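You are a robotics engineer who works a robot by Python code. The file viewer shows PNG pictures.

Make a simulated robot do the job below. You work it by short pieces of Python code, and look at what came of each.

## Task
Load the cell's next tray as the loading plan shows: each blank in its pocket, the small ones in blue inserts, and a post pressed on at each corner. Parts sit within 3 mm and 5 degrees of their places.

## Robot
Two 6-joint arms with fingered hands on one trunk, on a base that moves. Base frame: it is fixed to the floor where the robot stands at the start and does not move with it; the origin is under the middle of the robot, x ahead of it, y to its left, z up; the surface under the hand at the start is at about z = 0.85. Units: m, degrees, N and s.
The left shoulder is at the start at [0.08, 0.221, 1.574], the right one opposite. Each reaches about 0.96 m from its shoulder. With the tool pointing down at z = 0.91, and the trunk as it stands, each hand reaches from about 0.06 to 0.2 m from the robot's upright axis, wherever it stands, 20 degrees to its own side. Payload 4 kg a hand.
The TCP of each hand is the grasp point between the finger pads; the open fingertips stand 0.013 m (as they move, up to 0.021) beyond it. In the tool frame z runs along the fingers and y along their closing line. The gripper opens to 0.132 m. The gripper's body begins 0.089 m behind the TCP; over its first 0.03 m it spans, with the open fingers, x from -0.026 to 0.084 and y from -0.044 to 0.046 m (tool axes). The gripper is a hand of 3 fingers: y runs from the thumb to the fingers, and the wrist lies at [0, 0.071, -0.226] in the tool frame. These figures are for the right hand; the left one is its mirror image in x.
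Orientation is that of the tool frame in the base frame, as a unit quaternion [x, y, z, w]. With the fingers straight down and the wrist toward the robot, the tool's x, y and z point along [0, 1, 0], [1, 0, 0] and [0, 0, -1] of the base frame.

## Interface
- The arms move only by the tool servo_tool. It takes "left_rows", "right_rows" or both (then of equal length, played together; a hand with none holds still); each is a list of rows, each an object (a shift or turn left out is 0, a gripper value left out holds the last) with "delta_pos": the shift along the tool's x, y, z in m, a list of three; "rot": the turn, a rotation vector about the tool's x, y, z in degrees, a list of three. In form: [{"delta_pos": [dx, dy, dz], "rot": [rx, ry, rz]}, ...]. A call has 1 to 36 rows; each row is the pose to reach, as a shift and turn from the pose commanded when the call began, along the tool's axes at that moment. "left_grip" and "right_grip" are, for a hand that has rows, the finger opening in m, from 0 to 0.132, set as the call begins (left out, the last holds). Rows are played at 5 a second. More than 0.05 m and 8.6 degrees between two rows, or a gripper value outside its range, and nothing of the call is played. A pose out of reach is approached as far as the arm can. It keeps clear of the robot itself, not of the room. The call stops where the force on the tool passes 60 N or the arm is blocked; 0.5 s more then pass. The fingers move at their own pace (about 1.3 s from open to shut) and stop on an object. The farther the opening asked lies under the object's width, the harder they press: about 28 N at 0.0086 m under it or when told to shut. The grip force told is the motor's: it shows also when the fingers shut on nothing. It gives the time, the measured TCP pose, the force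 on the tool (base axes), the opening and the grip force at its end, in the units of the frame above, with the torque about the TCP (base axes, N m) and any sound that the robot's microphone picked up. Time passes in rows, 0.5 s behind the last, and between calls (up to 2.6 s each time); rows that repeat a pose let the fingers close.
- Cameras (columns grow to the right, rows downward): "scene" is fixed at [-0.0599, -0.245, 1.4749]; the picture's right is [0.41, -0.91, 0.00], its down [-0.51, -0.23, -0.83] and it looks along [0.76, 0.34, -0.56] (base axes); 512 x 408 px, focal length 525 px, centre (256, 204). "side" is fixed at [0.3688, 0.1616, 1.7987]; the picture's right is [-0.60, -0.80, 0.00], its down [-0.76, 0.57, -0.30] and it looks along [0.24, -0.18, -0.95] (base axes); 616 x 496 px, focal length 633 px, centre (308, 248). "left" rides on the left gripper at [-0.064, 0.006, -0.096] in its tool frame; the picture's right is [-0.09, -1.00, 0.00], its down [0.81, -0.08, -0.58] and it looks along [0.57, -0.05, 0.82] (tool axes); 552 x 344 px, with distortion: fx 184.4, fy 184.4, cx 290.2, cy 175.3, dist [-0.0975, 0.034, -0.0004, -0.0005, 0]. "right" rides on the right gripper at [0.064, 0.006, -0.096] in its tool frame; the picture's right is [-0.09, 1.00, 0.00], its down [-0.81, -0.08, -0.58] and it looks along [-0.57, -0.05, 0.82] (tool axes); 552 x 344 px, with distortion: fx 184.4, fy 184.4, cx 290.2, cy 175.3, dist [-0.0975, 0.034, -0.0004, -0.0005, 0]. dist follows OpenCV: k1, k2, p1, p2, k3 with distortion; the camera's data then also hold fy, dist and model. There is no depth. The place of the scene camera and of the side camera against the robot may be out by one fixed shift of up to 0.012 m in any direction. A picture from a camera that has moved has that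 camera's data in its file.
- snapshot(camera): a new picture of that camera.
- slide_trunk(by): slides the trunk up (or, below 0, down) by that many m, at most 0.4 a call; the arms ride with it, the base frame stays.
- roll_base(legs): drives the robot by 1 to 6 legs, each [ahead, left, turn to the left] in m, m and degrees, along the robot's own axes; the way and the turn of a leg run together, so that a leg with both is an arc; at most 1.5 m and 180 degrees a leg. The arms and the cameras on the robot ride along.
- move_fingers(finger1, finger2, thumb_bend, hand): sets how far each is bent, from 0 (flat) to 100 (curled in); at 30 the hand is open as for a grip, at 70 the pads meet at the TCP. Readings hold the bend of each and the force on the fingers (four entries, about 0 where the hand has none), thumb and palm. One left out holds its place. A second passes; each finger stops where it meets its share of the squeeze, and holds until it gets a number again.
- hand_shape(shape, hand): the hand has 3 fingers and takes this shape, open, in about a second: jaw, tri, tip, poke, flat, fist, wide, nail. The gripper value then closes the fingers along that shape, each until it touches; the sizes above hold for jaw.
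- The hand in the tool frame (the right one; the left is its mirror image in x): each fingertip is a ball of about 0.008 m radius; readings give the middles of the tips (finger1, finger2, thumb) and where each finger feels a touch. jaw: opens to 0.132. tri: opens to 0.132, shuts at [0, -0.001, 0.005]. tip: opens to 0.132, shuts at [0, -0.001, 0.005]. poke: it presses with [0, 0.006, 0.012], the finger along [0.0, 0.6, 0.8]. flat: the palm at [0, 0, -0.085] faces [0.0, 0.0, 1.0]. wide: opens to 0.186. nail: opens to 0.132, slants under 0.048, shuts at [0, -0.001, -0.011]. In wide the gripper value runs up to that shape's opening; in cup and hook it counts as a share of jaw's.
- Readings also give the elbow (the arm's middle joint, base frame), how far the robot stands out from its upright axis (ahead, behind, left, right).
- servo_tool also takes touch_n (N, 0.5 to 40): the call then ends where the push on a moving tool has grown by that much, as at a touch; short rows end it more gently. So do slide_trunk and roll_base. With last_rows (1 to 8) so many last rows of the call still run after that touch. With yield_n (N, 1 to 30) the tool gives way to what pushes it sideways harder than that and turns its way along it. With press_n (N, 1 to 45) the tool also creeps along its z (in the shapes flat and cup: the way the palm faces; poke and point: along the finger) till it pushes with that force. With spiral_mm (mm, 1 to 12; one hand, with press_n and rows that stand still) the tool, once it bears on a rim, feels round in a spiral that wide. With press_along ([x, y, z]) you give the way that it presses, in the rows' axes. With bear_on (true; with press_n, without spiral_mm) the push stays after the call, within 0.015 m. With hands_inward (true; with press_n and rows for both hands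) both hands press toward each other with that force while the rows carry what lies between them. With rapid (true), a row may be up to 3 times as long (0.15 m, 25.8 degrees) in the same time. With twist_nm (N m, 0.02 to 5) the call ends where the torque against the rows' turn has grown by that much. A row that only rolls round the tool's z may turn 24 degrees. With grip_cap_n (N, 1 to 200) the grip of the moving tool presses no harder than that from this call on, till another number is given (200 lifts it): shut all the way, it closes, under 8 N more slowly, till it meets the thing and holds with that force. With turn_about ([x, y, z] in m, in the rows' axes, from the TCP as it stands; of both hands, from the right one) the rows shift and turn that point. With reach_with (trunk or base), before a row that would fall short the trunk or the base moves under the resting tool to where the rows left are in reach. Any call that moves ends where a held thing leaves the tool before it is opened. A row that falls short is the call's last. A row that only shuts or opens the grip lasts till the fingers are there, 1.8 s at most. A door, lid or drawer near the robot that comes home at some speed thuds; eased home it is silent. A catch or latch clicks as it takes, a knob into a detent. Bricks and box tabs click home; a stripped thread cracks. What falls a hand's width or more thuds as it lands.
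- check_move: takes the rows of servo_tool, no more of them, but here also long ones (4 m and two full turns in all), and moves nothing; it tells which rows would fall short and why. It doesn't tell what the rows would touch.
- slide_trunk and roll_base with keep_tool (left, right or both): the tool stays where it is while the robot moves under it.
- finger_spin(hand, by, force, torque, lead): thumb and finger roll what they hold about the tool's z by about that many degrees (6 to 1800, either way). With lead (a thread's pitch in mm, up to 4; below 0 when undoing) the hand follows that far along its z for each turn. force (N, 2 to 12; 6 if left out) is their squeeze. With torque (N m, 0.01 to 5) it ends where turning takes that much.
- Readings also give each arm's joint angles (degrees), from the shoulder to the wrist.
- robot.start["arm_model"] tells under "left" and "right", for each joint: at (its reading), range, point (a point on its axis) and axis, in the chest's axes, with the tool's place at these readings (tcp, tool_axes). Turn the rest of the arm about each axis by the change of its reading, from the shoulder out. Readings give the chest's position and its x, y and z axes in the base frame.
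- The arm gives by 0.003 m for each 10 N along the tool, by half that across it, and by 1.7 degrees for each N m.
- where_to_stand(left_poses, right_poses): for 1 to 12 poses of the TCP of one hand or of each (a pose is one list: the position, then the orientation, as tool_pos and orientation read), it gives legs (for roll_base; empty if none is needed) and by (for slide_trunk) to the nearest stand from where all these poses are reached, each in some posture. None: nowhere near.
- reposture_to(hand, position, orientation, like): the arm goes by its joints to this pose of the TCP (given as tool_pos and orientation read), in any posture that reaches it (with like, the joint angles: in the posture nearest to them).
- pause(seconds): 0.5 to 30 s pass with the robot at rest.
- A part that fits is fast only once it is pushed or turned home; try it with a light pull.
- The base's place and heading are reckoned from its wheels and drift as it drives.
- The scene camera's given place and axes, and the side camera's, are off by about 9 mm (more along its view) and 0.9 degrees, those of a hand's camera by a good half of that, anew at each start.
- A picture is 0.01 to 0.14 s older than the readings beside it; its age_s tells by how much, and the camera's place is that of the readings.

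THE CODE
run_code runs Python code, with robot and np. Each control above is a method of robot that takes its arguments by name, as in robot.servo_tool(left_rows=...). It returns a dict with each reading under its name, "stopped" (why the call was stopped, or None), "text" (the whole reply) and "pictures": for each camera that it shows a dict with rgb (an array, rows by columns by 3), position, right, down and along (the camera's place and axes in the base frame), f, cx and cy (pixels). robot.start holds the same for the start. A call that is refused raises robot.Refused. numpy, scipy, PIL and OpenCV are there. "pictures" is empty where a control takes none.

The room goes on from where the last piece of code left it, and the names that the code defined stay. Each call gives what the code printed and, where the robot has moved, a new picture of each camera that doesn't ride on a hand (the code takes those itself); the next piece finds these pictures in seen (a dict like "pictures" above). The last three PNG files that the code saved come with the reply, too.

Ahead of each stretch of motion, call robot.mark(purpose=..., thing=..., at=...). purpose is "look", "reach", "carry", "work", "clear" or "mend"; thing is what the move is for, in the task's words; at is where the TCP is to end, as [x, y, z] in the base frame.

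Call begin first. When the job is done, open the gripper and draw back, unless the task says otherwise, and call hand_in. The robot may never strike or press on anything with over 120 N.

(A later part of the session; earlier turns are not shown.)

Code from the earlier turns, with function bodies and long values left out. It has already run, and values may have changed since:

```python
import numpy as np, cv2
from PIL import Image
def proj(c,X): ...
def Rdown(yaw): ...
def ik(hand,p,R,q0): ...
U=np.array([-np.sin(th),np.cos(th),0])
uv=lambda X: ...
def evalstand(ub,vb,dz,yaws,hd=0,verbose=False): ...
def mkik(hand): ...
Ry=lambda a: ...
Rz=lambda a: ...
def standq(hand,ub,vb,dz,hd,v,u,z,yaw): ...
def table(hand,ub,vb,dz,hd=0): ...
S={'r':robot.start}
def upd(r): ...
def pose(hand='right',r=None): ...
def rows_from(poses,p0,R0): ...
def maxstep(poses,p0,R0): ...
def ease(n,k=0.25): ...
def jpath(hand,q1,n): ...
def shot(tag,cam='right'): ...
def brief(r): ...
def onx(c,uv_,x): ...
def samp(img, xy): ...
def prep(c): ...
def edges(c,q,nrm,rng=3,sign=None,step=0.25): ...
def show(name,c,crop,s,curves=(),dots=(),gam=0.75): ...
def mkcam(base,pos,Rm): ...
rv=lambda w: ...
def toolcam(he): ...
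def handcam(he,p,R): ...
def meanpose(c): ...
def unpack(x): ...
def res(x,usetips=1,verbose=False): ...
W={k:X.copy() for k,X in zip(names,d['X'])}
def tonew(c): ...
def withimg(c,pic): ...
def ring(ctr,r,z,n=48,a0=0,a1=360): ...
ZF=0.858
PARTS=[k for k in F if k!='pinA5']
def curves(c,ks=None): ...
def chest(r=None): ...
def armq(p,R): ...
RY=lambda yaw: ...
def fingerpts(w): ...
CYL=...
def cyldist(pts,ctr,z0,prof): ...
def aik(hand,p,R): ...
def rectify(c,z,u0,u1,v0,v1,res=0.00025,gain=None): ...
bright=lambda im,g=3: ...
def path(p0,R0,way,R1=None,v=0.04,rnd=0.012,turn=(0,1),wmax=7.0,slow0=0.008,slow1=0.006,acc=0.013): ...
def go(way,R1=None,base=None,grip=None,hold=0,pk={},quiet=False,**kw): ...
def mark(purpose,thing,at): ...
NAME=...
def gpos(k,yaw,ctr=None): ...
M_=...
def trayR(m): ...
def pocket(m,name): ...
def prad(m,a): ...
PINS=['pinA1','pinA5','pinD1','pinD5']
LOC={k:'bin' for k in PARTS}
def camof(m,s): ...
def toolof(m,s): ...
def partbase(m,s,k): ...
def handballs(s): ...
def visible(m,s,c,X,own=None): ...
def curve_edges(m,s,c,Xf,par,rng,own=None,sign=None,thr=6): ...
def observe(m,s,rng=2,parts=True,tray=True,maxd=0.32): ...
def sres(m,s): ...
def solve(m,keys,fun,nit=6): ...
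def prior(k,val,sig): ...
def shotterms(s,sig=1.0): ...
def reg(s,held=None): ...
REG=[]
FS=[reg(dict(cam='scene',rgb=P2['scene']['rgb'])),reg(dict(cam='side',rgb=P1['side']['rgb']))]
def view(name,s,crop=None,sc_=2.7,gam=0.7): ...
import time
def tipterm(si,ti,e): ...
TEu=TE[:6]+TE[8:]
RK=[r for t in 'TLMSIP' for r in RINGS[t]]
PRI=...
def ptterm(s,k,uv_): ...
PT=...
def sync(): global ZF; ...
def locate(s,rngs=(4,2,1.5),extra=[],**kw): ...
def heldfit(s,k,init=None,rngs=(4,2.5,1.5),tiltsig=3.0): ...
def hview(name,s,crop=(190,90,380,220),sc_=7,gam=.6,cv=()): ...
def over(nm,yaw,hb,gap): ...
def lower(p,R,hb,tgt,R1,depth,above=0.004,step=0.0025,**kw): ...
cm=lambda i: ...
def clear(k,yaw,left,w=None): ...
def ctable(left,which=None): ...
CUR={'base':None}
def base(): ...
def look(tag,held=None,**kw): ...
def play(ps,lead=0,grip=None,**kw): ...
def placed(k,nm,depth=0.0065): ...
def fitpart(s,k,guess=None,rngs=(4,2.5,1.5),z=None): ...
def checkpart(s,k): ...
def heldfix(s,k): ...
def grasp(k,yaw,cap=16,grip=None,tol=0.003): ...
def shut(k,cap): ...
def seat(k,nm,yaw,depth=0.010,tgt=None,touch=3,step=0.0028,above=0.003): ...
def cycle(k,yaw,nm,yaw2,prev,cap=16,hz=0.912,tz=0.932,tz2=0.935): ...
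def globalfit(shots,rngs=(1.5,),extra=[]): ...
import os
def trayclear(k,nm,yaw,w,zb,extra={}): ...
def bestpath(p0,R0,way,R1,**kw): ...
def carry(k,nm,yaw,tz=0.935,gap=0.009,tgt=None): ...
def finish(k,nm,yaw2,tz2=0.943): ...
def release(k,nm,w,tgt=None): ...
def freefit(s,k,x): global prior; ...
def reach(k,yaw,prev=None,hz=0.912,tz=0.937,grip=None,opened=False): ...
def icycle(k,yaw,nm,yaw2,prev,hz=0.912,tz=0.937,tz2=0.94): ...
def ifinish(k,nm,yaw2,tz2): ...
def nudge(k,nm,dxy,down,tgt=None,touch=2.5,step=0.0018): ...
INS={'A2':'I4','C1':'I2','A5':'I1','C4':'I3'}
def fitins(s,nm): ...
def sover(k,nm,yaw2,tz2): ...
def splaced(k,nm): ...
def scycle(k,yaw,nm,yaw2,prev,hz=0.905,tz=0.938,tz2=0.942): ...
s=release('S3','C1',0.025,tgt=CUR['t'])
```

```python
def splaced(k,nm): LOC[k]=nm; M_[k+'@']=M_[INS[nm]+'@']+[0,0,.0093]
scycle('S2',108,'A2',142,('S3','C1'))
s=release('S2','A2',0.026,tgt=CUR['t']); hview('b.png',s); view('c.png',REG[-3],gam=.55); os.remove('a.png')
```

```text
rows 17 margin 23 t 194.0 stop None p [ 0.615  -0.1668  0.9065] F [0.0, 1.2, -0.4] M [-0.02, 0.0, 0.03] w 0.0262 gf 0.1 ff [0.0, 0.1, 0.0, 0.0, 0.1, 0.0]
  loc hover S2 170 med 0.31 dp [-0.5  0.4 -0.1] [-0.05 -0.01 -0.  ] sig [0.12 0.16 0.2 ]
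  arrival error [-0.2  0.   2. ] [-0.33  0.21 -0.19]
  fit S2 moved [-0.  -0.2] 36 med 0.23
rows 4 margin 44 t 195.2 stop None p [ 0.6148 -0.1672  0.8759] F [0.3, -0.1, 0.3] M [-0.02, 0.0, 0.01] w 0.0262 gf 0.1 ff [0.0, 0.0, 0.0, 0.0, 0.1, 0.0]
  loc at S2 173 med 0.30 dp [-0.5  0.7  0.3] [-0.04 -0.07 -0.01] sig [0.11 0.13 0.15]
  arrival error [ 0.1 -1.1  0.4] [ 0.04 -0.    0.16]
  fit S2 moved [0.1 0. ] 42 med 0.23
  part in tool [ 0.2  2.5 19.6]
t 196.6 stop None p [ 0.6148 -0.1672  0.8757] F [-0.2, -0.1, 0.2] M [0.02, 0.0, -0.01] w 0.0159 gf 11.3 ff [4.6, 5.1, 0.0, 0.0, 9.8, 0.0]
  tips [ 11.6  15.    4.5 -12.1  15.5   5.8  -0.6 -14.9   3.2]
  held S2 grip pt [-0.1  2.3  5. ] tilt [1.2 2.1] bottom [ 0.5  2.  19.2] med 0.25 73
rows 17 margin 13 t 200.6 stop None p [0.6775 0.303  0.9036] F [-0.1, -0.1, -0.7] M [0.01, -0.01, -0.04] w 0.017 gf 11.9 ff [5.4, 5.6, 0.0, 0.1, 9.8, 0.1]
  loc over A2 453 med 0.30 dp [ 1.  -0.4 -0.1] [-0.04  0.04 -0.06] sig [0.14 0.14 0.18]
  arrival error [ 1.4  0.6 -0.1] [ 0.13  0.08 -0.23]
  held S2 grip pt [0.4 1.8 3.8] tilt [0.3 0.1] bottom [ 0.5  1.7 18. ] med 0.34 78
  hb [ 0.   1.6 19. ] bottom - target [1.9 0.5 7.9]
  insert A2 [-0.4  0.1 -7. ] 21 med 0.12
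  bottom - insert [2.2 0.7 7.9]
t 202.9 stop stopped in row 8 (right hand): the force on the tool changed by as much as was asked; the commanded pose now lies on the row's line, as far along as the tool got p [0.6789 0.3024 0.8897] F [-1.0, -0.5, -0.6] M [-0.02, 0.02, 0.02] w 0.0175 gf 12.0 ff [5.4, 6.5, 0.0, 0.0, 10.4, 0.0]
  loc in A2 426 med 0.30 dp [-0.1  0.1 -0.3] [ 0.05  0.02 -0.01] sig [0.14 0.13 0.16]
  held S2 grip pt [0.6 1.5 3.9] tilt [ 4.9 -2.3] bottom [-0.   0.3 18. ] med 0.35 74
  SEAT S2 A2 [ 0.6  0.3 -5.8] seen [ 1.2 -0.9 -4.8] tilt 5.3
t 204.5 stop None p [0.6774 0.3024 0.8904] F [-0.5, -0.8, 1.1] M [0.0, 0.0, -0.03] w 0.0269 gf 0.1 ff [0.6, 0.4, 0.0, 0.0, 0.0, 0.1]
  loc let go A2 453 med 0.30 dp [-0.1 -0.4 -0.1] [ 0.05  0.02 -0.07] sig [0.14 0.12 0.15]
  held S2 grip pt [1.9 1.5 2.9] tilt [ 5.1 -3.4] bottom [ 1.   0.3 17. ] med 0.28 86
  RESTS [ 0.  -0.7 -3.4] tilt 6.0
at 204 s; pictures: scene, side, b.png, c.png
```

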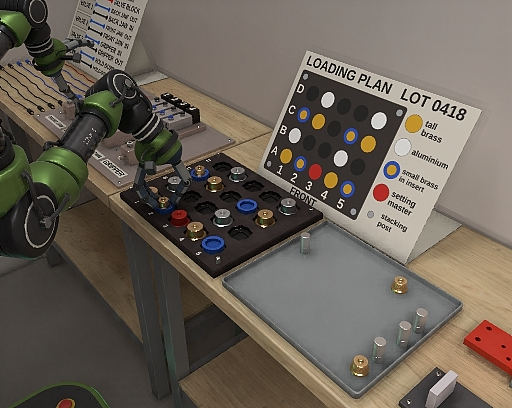

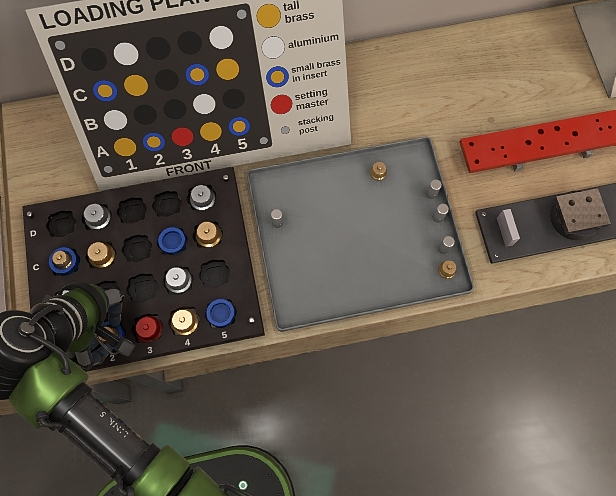

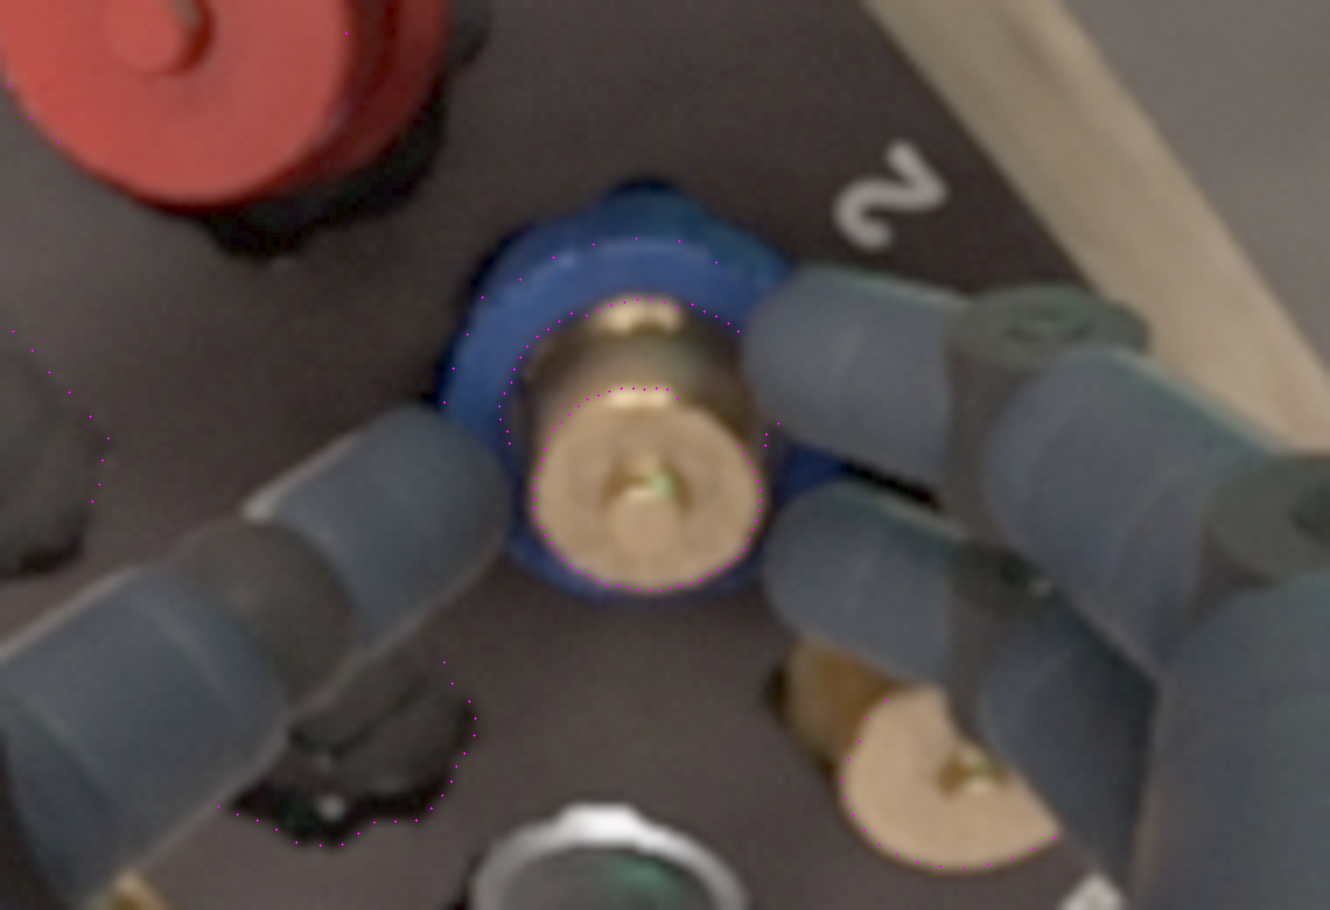

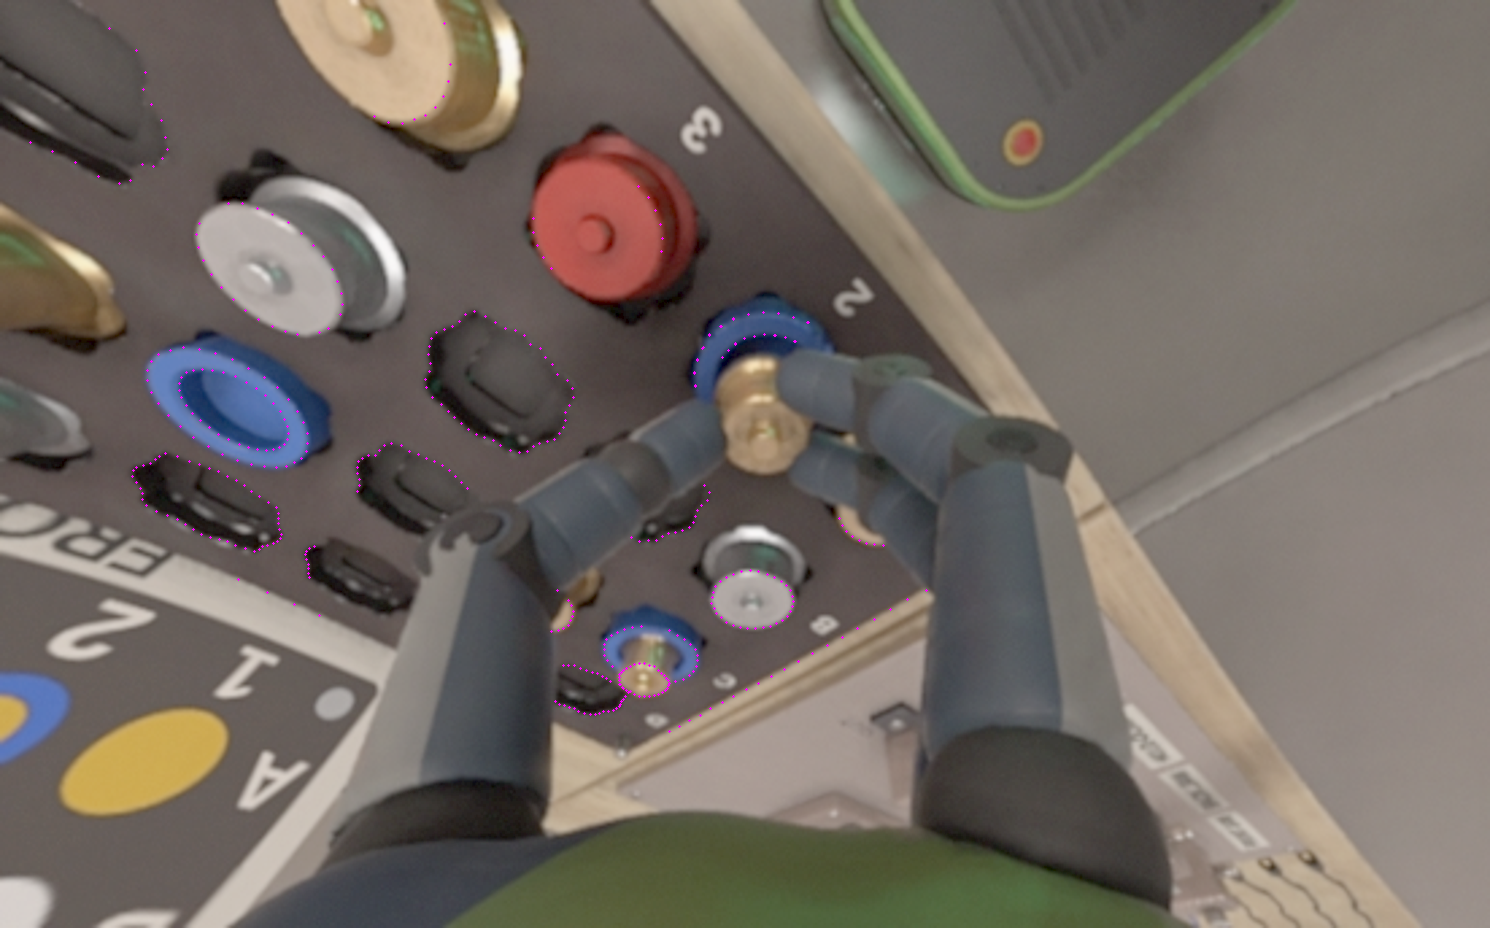

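```python
scycle('S1',112,'C4',133,('S2','A2'))
s=release('S1','C4',0.024,tgt=CUR['t']); hview('b.png',s); view('c.png',REG[-3],gam=.55); os.remove('a.png')
```

```text
rows 17 margin 15 t 209.0 stop None p [ 0.6431 -0.189   0.9069] F [-0.1, 0.2, 0.9] M [0.0, 0.01, -0.03] w 0.024 gf 0.0 ff [0.1, 0.0, 0.0, 0.1, 0.0, 0.1]
  loc hover S1 106 med 0.39 dp [ 0.7 -0.1 -0.4] [-0.08 -0.   -0.01] sig [0.12 0.21 0.23]
  arrival error [-3.5  0.3  1.6] [-0.31 -0.03 -0.18]
  fit S1 moved [-0.2 -0.4] 37 med 0.24
rows 4 margin 41 t 210.4 stop None p [ 0.6471 -0.1894  0.8755] F [0.1, -0.2, 0.2] M [-0.02, 0.02, -0.01] w 0.024 gf 0.0 ff [0.0, 0.0, 0.1, 0.0, 0.0, 0.1]
  loc at S1 64 med 0.32 dp [ 0.2 -0.5  0.1] [0.   0.03 0.03] sig [0.15 0.17 0.24]
  arrival error [ 1.4 -0.6  1.2] [-0.23  0.01 -0.13]
  fit S1 moved [ 0.1 -0.1] 42 med 0.20
  part in tool [ 1.3  1.8 20.4]
t 211.5 stop None p [ 0.6472 -0.1895  0.8754] F [0.4, -1.2, -0.3] M [0.02, 0.0, -0.06] w 0.0122 gf 8.5 ff [6.2, 3.8, 0.0, 0.1, 9.1, 0.1]
  tips [ 12.   16.1   5.5 -12.1  12.7   4.2   0.1 -14.4   3.9]
  held S1 grip pt [1.6 2.5 5.6] tilt [2.3 0.9] bottom [ 1.8  1.9 19.8] med 0.20 65
rows 14 margin 29 t 215.6 stop None p [0.7459 0.1472 0.9054] F [-0.9, -0.9, -0.6] M [0.01, -0.04, 0.01] w 0.0119 gf 11.9 ff [8.1, 5.2, 0.0, 0.0, 11.4, 0.0]
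  loc over C4 392 med 0.34 dp [-0.1  0.3  0.5] [-0.05 -0.02 -0.1 ] sig [0.1  0.12 0.11]
  arrival error [-1.4  1.6  2.1] [ 0.13 -0.14  0.02]
  held S1 grip pt [2.  2.5 4.9] tilt [1.8 2.7] bottom [ 2.7  2.1 19.1] med 0.26 65
  hb [ 2.   2.  19.8] bottom - target [-1.7  1.6 10.1]
  insert C4 [-0.5 -0.3 -7.2] 21 med 0.09
  bottom - insert [-1.3  1.7 10.1]
t 217.7 stop stopped in row 8 (right hand): the force on the tool changed by as much as was asked; the commanded pose now lies on the row's line, as far along as the tool got p [0.7486 0.1441 0.8907] F [-0.4, 2.0, 0.1] M [-0.01, -0.04, 0.03] w 0.0109 gf 11.9 ff [8.9, 5.3, 0.1, 0.0, 12.3, 0.0]
  loc in C4 311 med 0.32 dp [-0.4 -0.4 -0.4] [-0.01 -0.04 -0.13] sig [0.09 0.11 0.1 ]
  held S1 grip pt [1.7 2.2 5.6] tilt [5.  1.6] bottom [ 2.1  1.  19.7] med 0.31 65
  SEAT S1 C4 [ 0.8 -1.8 -4.9] seen [ 1.  -2.7 -4.9] tilt 5.1
t 218.8 stop None p [0.7482 0.1432 0.8908] F [0.3, 0.6, 0.2] M [0.0, 0.0, -0.05] w 0.0251 gf 0.1 ff [0.0, 0.0, 0.0, 0.0, 0.0, 0.1]
  loc let go C4 332 med 0.29 dp [-0.4  0.6  0.6] [-0.01 -0.01 -0.06] sig [0.09 0.11 0.1 ]
  held S1 grip pt [3.4 2.1 5.5] tilt [ 1.5 -4.8] bottom [ 2.2  1.7 19.6] med 0.45 88
  RESTS [ 0.5 -1.8 -4.5] tilt 5.2
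at 219 s; pictures: scene, side, b.png, c.png
```

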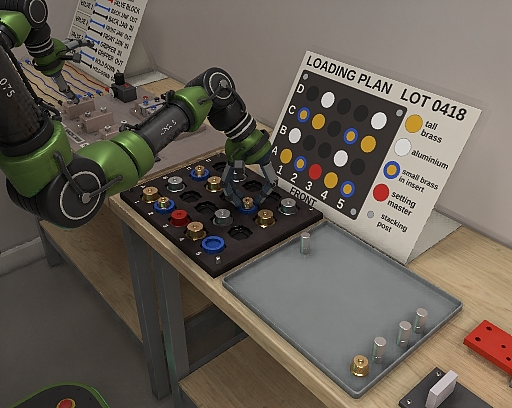

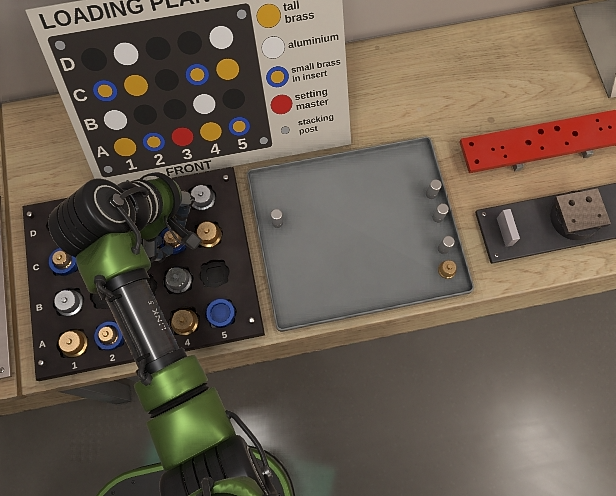

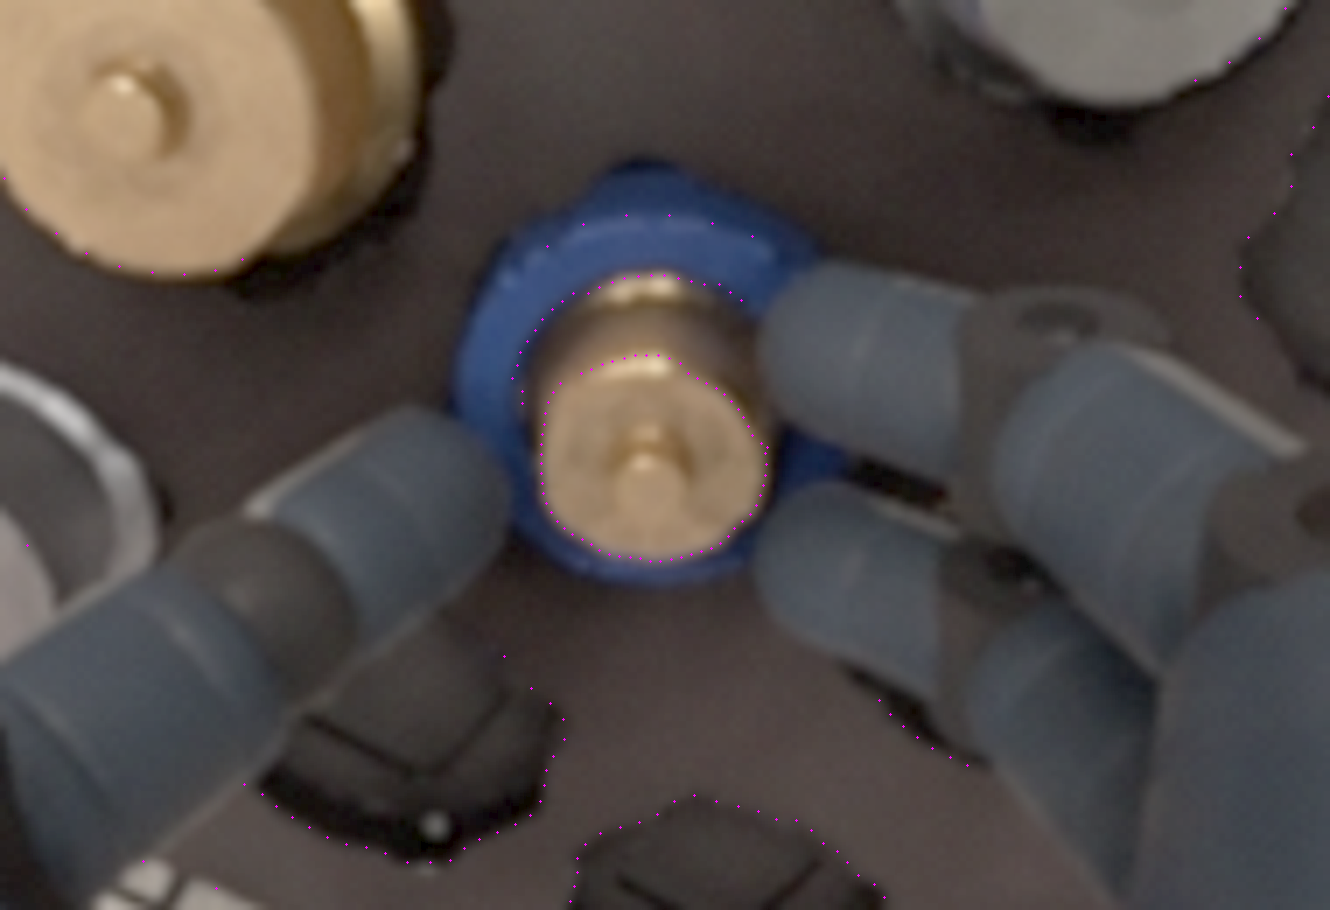

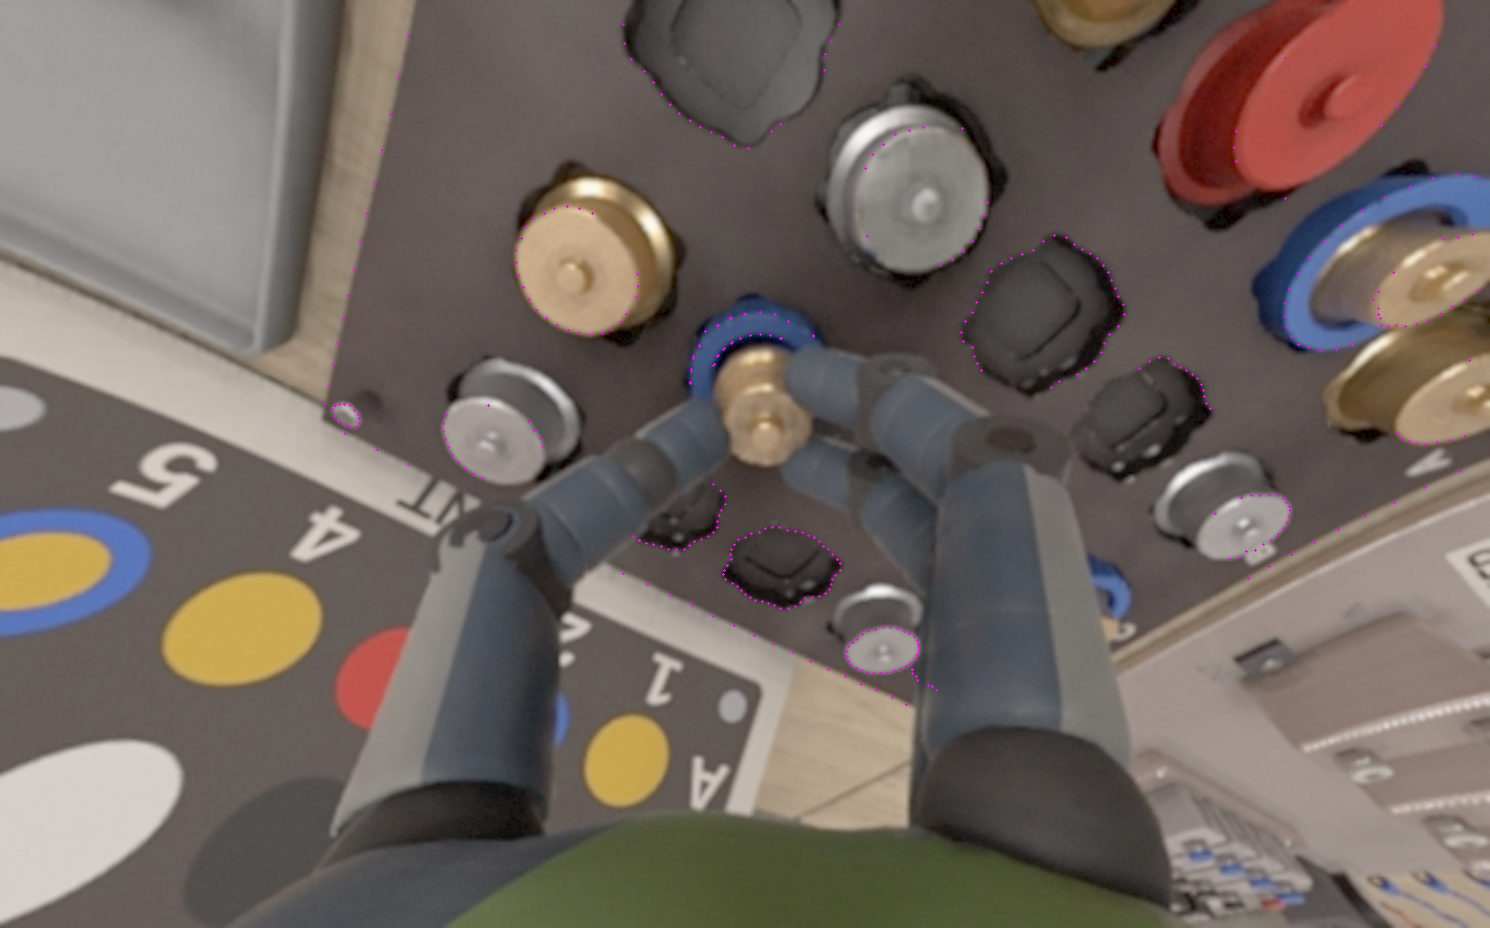

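```python
left=[k for k in PARTS if LOC[k]=='bin']
print(['%d:%.1f/%s/%.0f post %.1f'%(y,*clear('S4',y,left,.025),1000*cyldist(np.c_[fingerpts(.025)[:,:3]@RY(y).T+gpos('S4',y),fingerpts(.025)[:,3]],W['P4'],ZF,CYL['P'])) for y in range(104,126,4)])
k='S4'; yaw=117; p0,R0=base(); g=gpos(k,yaw)
ps=bestpath(p0,R0,[np.r_[p0[:2],.94],np.r_[g[:2],.94],np.r_[g[:2],.916]],RY(yaw),rnd=0.010)
mark('reach',NAME['S'],g); r=play(ps); splaced('S1','C4')
s,p,R=look('hover '+k); checkpart(s,k); view('a.png',s)
```

```text
['104:-1.3/wall/28 post 18.0', '108:-1.0/wall/24 post 16.4', '112:-0.7/wall/19 post 14.9', '116:-0.3/wall/15 post 13.3', '120:0.3/wall/10 post 11.7', '124:0.9/wall/6 post 10.1']
rows 15 margin 14 t 222.8 stop None p [ 0.4535 -0.1727  0.9174] F [-0.5, -0.6, 0.8] M [0.0, -0.01, -0.02] w 0.0245 gf 0.0 ff [0.1, 0.0, 0.0, 0.0, 0.0, 0.0]
  loc hover S4 133 med 0.19 dp [1.2 0.2 0.5] [-0.02 -0.02  0.05] sig [0.27 0.19 0.38]
  arrival error [ 1.4 -0.9  1.7] [0.12 0.45 0.19]
  fit S4 moved [-0.1  0.2] 41 med 0.22
at 223 s; pictures: scene, side, a.png
```

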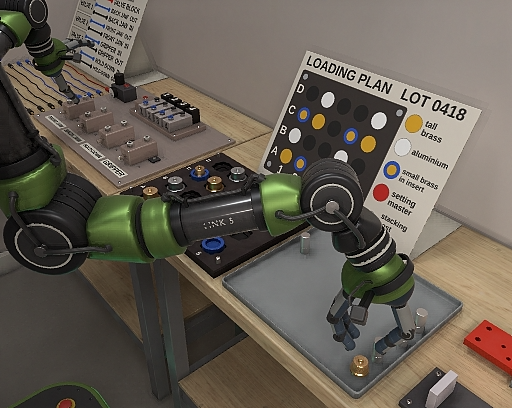

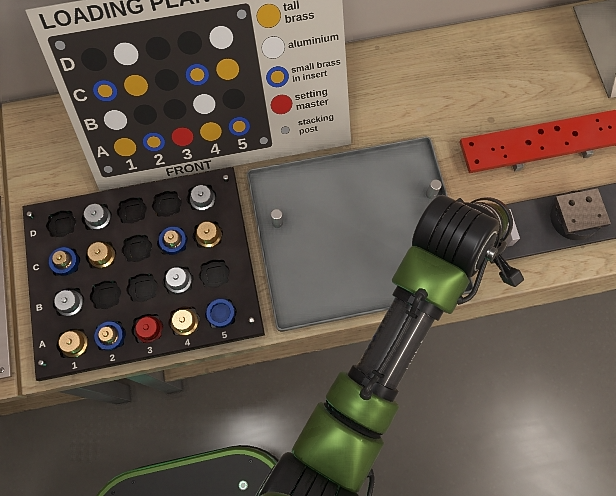

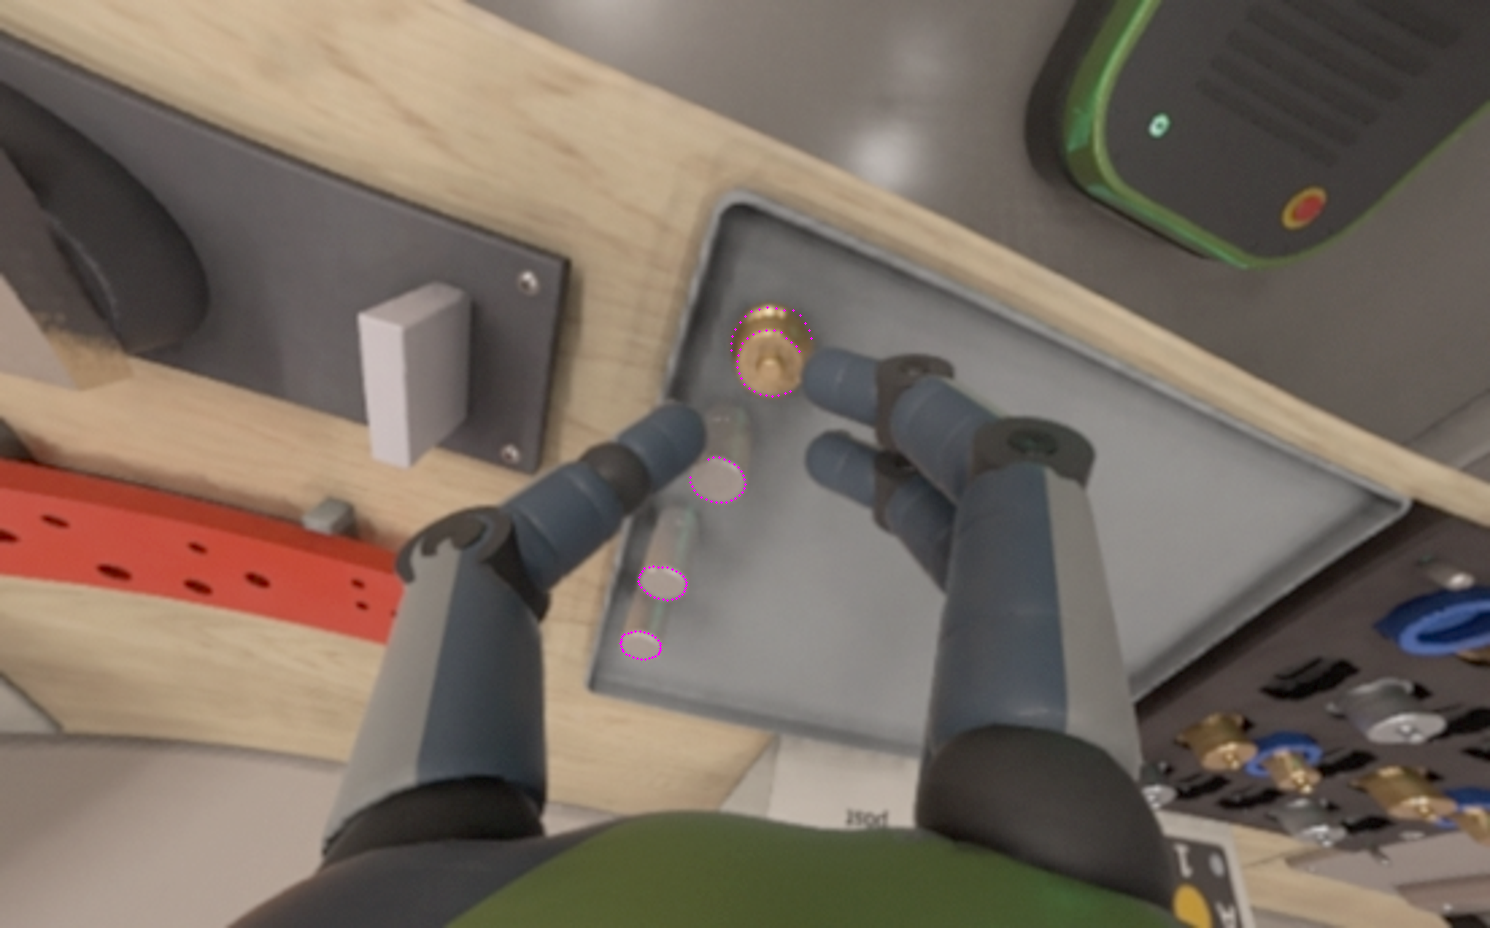

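```python
W['S4'][:2]+=0.001*U[:2]
grasp('S4',121,12); sover('S4','A5',132,0.94); view('c.png',CUR['s'],gam=.55)
s,e=seat('S4','A5',132,depth=0.009,tgt=CUR['t'],step=0.0024,touch=2.5); hview('a.png',s)
assert e[2]<-0.003,'not in'
s=release('S4','A5',0.024,tgt=CUR['t']); hview('b.png',s); os.remove('a.png')
```

```text
rows 4 margin 11 t 224.1 stop None p [ 0.4541 -0.1693  0.8757] F [0.0, 0.2, 0.1] M [0.01, 0.02, -0.03] w 0.0245 gf 0.0 ff [0.0, 0.1, 0.0, 0.1, 0.1, 0.0]
  loc at S4 136 med 0.25 dp [-0.3 -0.6  0.1] [-0.01  0.01  0.01] sig [0.26 0.14 0.29]
  arrival error [0.2 0.7 0.3] [ 0.19 -0.07  0.04]
  fit S4 moved [0. 0.] 42 med 0.16
  part in tool [ 0.7 -0.2 19.5]
t 225.5 stop None p [ 0.4542 -0.1693  0.8753] F [-0.4, 0.3, -0.7] M [0.04, -0.01, 0.01] w 0.0152 gf 11.5 ff [6.0, 4.4, 0.0, 0.1, 9.6, 0.1]
  tips [ 11.   15.1   4.9 -12.1  13.9   4.4   0.1 -15.3   2.7]
  held S4 grip pt [0.7 2.  4.6] tilt [1.2 1.3] bottom [ 1.   1.7 18.8] med 0.15 72
rows 14 margin 7 t 228.9 stop None p [0.6095 0.1512 0.903 ] F [-0.1, -0.9, -0.6] M [0.01, 0.0, 0.0] w 0.0152 gf 12.0 ff [6.0, 4.8, 0.0, 0.0, 9.2, 0.0]
  loc over A5 430 med 0.37 dp [ 0.6  1.  -0. ] [-0.07  0.01 -0.09] sig [0.18 0.15 0.25]
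  arrival error [ 2.2  0.5 -0.3] [-0.34 -0.03 -0.1 ]
  held S4 grip pt [0.7 2.1 4.3] tilt [1.8 2. ] bottom [ 1.2  1.6 18.5] med 0.23 76
  hb [ 0.9  1.6 18.9] bottom - target [2.2 0.2 7.7]
  insert A5 [ 0.2  0.3 -7.3] 24 med 0.13
  bottom - insert [2.8 0.4 7.7]
t 230.9 stop stopped in row 8 (right hand): the force on the tool changed by as much as was asked; the commanded pose now lies on the row's line, as far along as the tool got p [0.6052 0.1508 0.8904] F [-0.2, -0.2, -0.8] M [-0.01, 0.02, 0.01] w 0.0154 gf 11.4 ff [7.2, 4.6, 0.0, 0.0, 9.7, 0.0]
  loc in A5 396 med 0.36 dp [ 0.5  0.9 -0.9] [-0.05  0.05 -0.07] sig [0.18 0.15 0.24]
  held S4 grip pt [0.4 1.9 4.4] tilt [2.4 1. ] bottom [ 0.7  1.3 18.6] med 0.27 72
  SEAT S4 A5 [-0.9  0.3 -5.2] seen [-0.5  0.1 -4.9] tilt 2.9
t 232.0 stop None p [0.605  0.1505 0.8903] F [1.0, -0.3, 0.1] M [0.03, 0.01, -0.03] w 0.0226 gf 0.0 ff [0.3, 0.3, 0.0, 0.0, 0.1, 0.0]
  loc let go A5 415 med 0.36 dp [ 0.4  1.  -0.7] [-0.04  0.05 -0.09] sig [0.18 0.15 0.24]
  held S4 grip pt [0.1 1.2 5.7] tilt [ 1.6 -0.6] bottom [-0.1  0.8 19.9] med 0.24 84
  RESTS [-0.  -0.4 -6.1] tilt 2.0
at 232 s; pictures: scene, side, c.png, b.png
```

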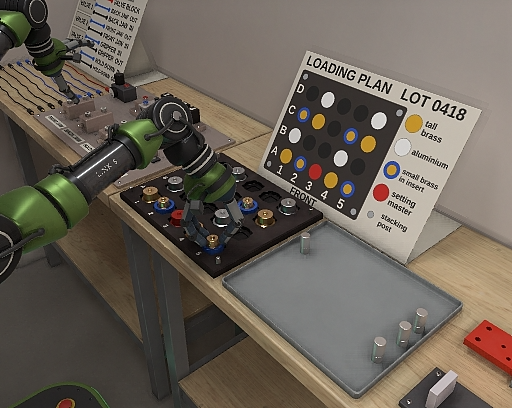

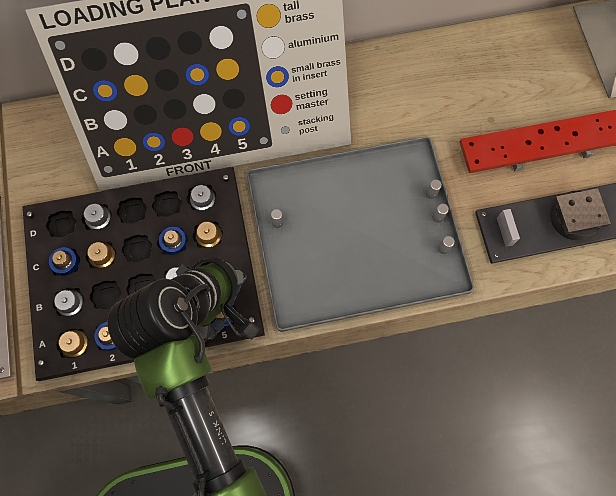

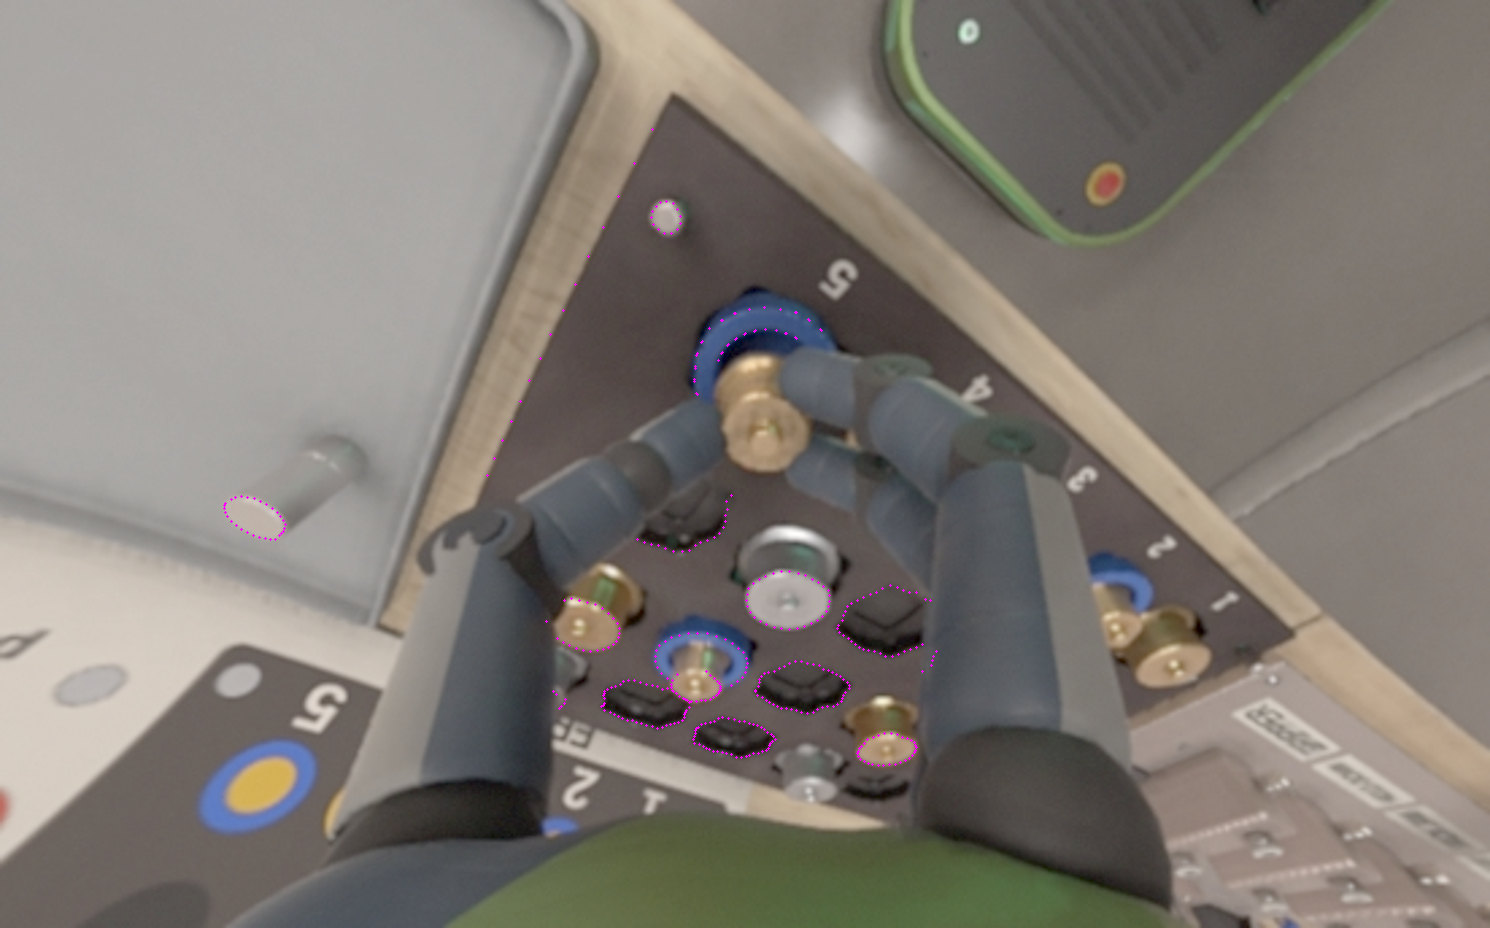

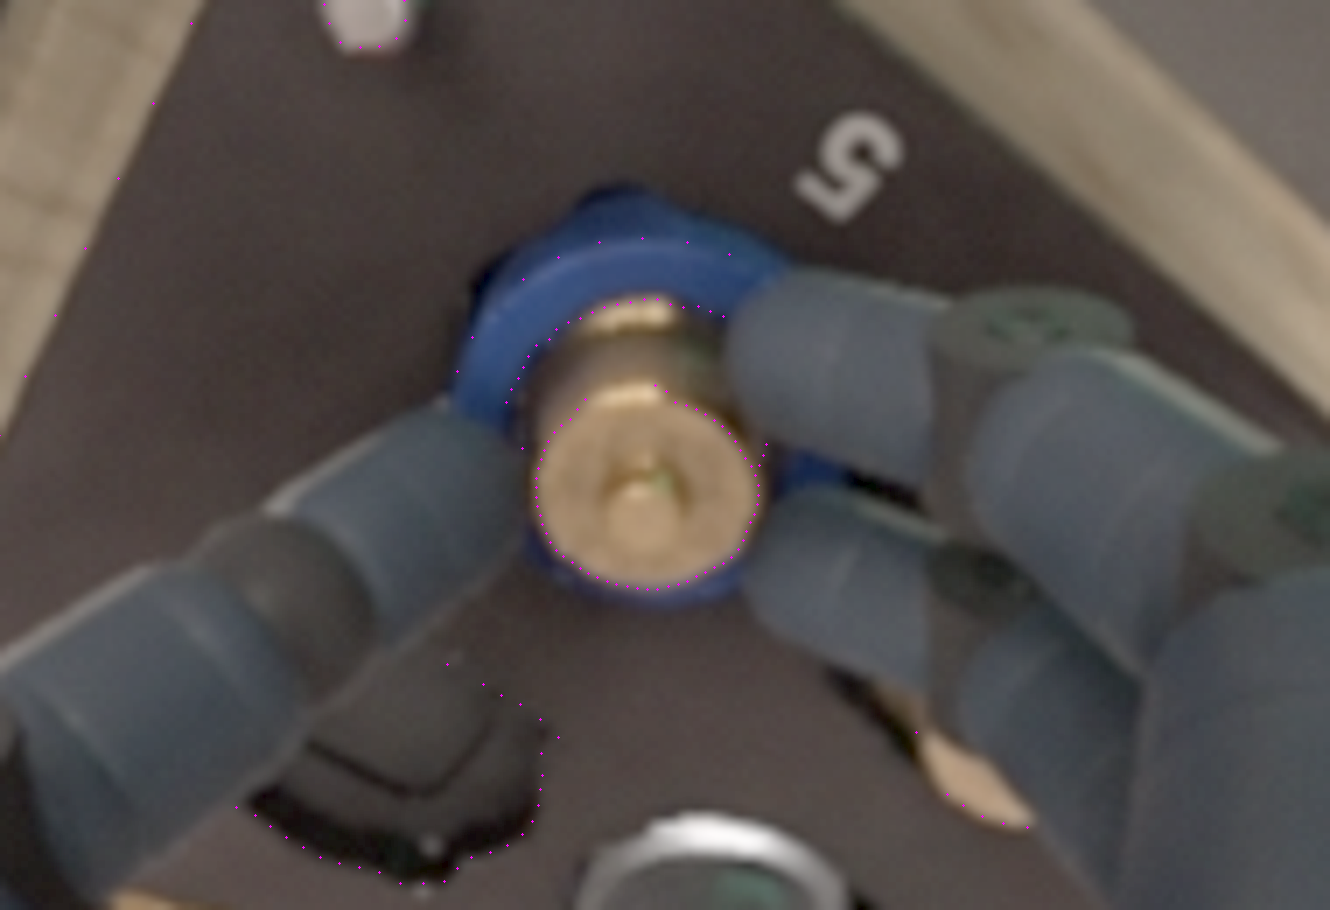

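```python
for k in PINS: M_['d'+k]=np.zeros(2)
def pocket(m,name):
    if name.startswith('pin'): l=[m['pin'][1]*(1 if name[3]=='D' else -1)+m['d'+name][0],m['pin'][0]*(1 if name[4]=='1' else -1)+m['d'+name][1],0]
    else: l=[('ABCD'.index(name[0])-1.5)*m['pitch'][1],(3-int(name[1]))*m['pitch'][0],0]
    return m['tray'][:3]+trayR(m)@l
_st=shotterms
def shotterms(s,sig=1.0):
    T=_st(s,sig); T[-1][0].update('d'+o[1] for o in s['obs'] if o[0]=='pin'); return T
def globalfit(shots,rngs=(1.5,),extra=[]):
    for rng in rngs:
        for s in shots: observe(M_,s,rng if s['cam']=='right' else min(rng,1.5),tray=s is not FS[0])
        at=[k for k in M_ if k.endswith('@')]
        keys=['he','od','fc_scene','fc_side','tray','pitch','shape','pin','rim','zf','bA3','bD2']+['d'+k for k in PINS]+RK+PARTS+at+['dp%d'%s['id'] for s in shots if s['cam']=='right']
        fun=PRI+PT+[tipterm(*t) for t in TEu]+[t for s in shots for t in shotterms(s,1.0 if s['cam']=='right' else 1.5)]+extra+[prior(k,M_[k],[.002]*3) for k in at]+[prior('d'+k,[0,0],[.0007]*2) for k in PINS]
        sg=solve(M_,keys,fun,3)
    print('med',np.round([np.median(np.abs(sres(M_,s))) for s in shots],2))
    print('he',M_['he'][:3]*1000,np.degrees(M_['he'][3:]),sg['he'][:3]*1000)
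    for k in ['tray','pitch','shape','pin','rim','zf']+['d'+k for k in PINS]+RK: print(k,(M_[k]*1000).round(2),end='; ')
    print()
    for k in at: print(k,LOC[k[:-1]],((M_[k]-pocket(M_,LOC[k[:-1]]))*1000).round(1),(sg[k]*1000).round(1))
    sync()
use=[s for s in REG if not str(s.get('tag')).startswith(('grip','again','in ')) ]
t0=time.time(); globalfit(use,(2,1.5)); print(time.time()-t0)
CUR['base']=toolof(M_,REG[-1])
ims=[]
for s in REG:
    if s.get('tag') in('at S4','over D5','hover L3','over A5'):
        c=camof(M_,s)
        for k in ['P1','P4']:
            b=np.r_[M_[k],ZF]
            if (b-c['position'])@c['along']<0.55*np.linalg.norm(b-c['position']) or np.linalg.norm(b-c['position'])>.23: continue
            q=proj(c,b+[0,0,.017])[0].astype(int)
            if not(35<q[0]<510 and 35<q[1]<300): continue
            cr=(max(q[0]-65,0),q[1]-35,max(q[0]-65,0)+120,q[1]+35)
            ims.append(show(None,s,cr,6,[proj(c,ring(b,.0087,ZF+z)) for z in(0,.038)],gam=.8))
print(len(ims)); ims=(ims+[ims[0]*0]*6)[:6]
Image.fromarray(np.vstack([np.hstack(ims[i:i+2]) for i in(0,2,4)])).save('a.png')
```

```text
med [0.24 0.17 0.18 0.17 0.19 0.15 0.26 0.2  0.23 0.18 0.22 0.24 0.19 0.23 0.25 0.19 0.22 0.23 0.18 0.21 0.25 0.2  0.21 0.24 0.21 0.25 0.27 0.2  0.22 0.23 0.15
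 0.22 0.28 0.2  0.23 0.25 0.25 0.2  0.19 0.24 0.24 0.21 0.26 0.28 0.28 0.21 0.21 0.23 0.24 0.19 0.26 0.21 0.25 0.32 0.29 0.25 0.25 0.37 0.28 0.2  0.22 0.19
 0.24 0.28 0.31]
he [-2.3258  7.307  -9.4373] [0.3029 0.3308 0.0506] [0.2152 0.1674 0.3563]
tray [ 739.78  211.95  868.3  -440.75]; pitch [55.91 64.23]; shape [22.46 -0.64 -0.82 -0.28  0.9  -0.05 -0.27]; pin [155.85 117.58  11.33   3.73]; rim [168.86 169.49 138.08 138.62]; zf [856.]; dpinA1 [-0.01 -0.07]; dpinA5 [-0.09  0.17]; dpinD1 [-0.13 -0.29]; dpinD5 [ 0.03 -0.57]; Ttop [15.41 22.08]; Tfl [20.19  3.19]; Ltop [15.5  21.92]; Lfl [20.19  3.25]; Mtop [15.4  21.79]; Mfl [20.16 -0.61]; Stop [10.48 18.79]; Sfl [14.    3.21]; Itop [20.72 15.36]; Iin [14.56 14.66]; Ibot [20.65 -0.  ]; Ptop [ 8.83 38.1 ]; 
L1@ B4 [ 1.5 -0.2 -7. ] [0.2 0.2 0.4]
M@ A3 [-1.9 -0.9 -7. ] [0.2 0.2 0.4]
L2@ B1 [ 0.   1.  -7.2] [0.3 0.3 0.4]
T4@ A1 [ 0.4 -0.3 -7.4] [0.3 0.3 0.4]
T3@ C2 [ 1.2 -0.1 -7.2] [0.3 0.2 0.4]
T2@ C5 [ 0.2 -1.  -7. ] [0.2 0.2 0.4]
T1@ A4 [-0.9  0.3 -6.5] [0.2 0.2 0.4]
L4@ D2 [ 0.9 -0.9 -7.2] [0.3 0.3 0.4]
L3@ D5 [-1.6 -0.6 -6.7] [0.3 0.3 0.4]
I4@ A2 [-0.3 -0.1 -7.1] [0.3 0.3 0.4]
I2@ C1 [ 0.1  0.2 -6.5] [0.4 0.3 0.5]
I1@ A5 [-0.1  0.1 -7.3] [0.3 0.3 0.4]
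I3@ C4 [-0.  -0.8 -7.6] [0.3 0.3 0.4]
S3@ C1 [-1.3 -0.3  3.5] [1.6 0.4 0.9]
S2@ A2 [-0.1 -0.4  2.2] [0.4 1.5 1.2]
S1@ C4 [-2.5 -1.9  2.9] [1.6 0.3 0.9]
63.60825729370117
3
at 232 s; pictures: a.png
```

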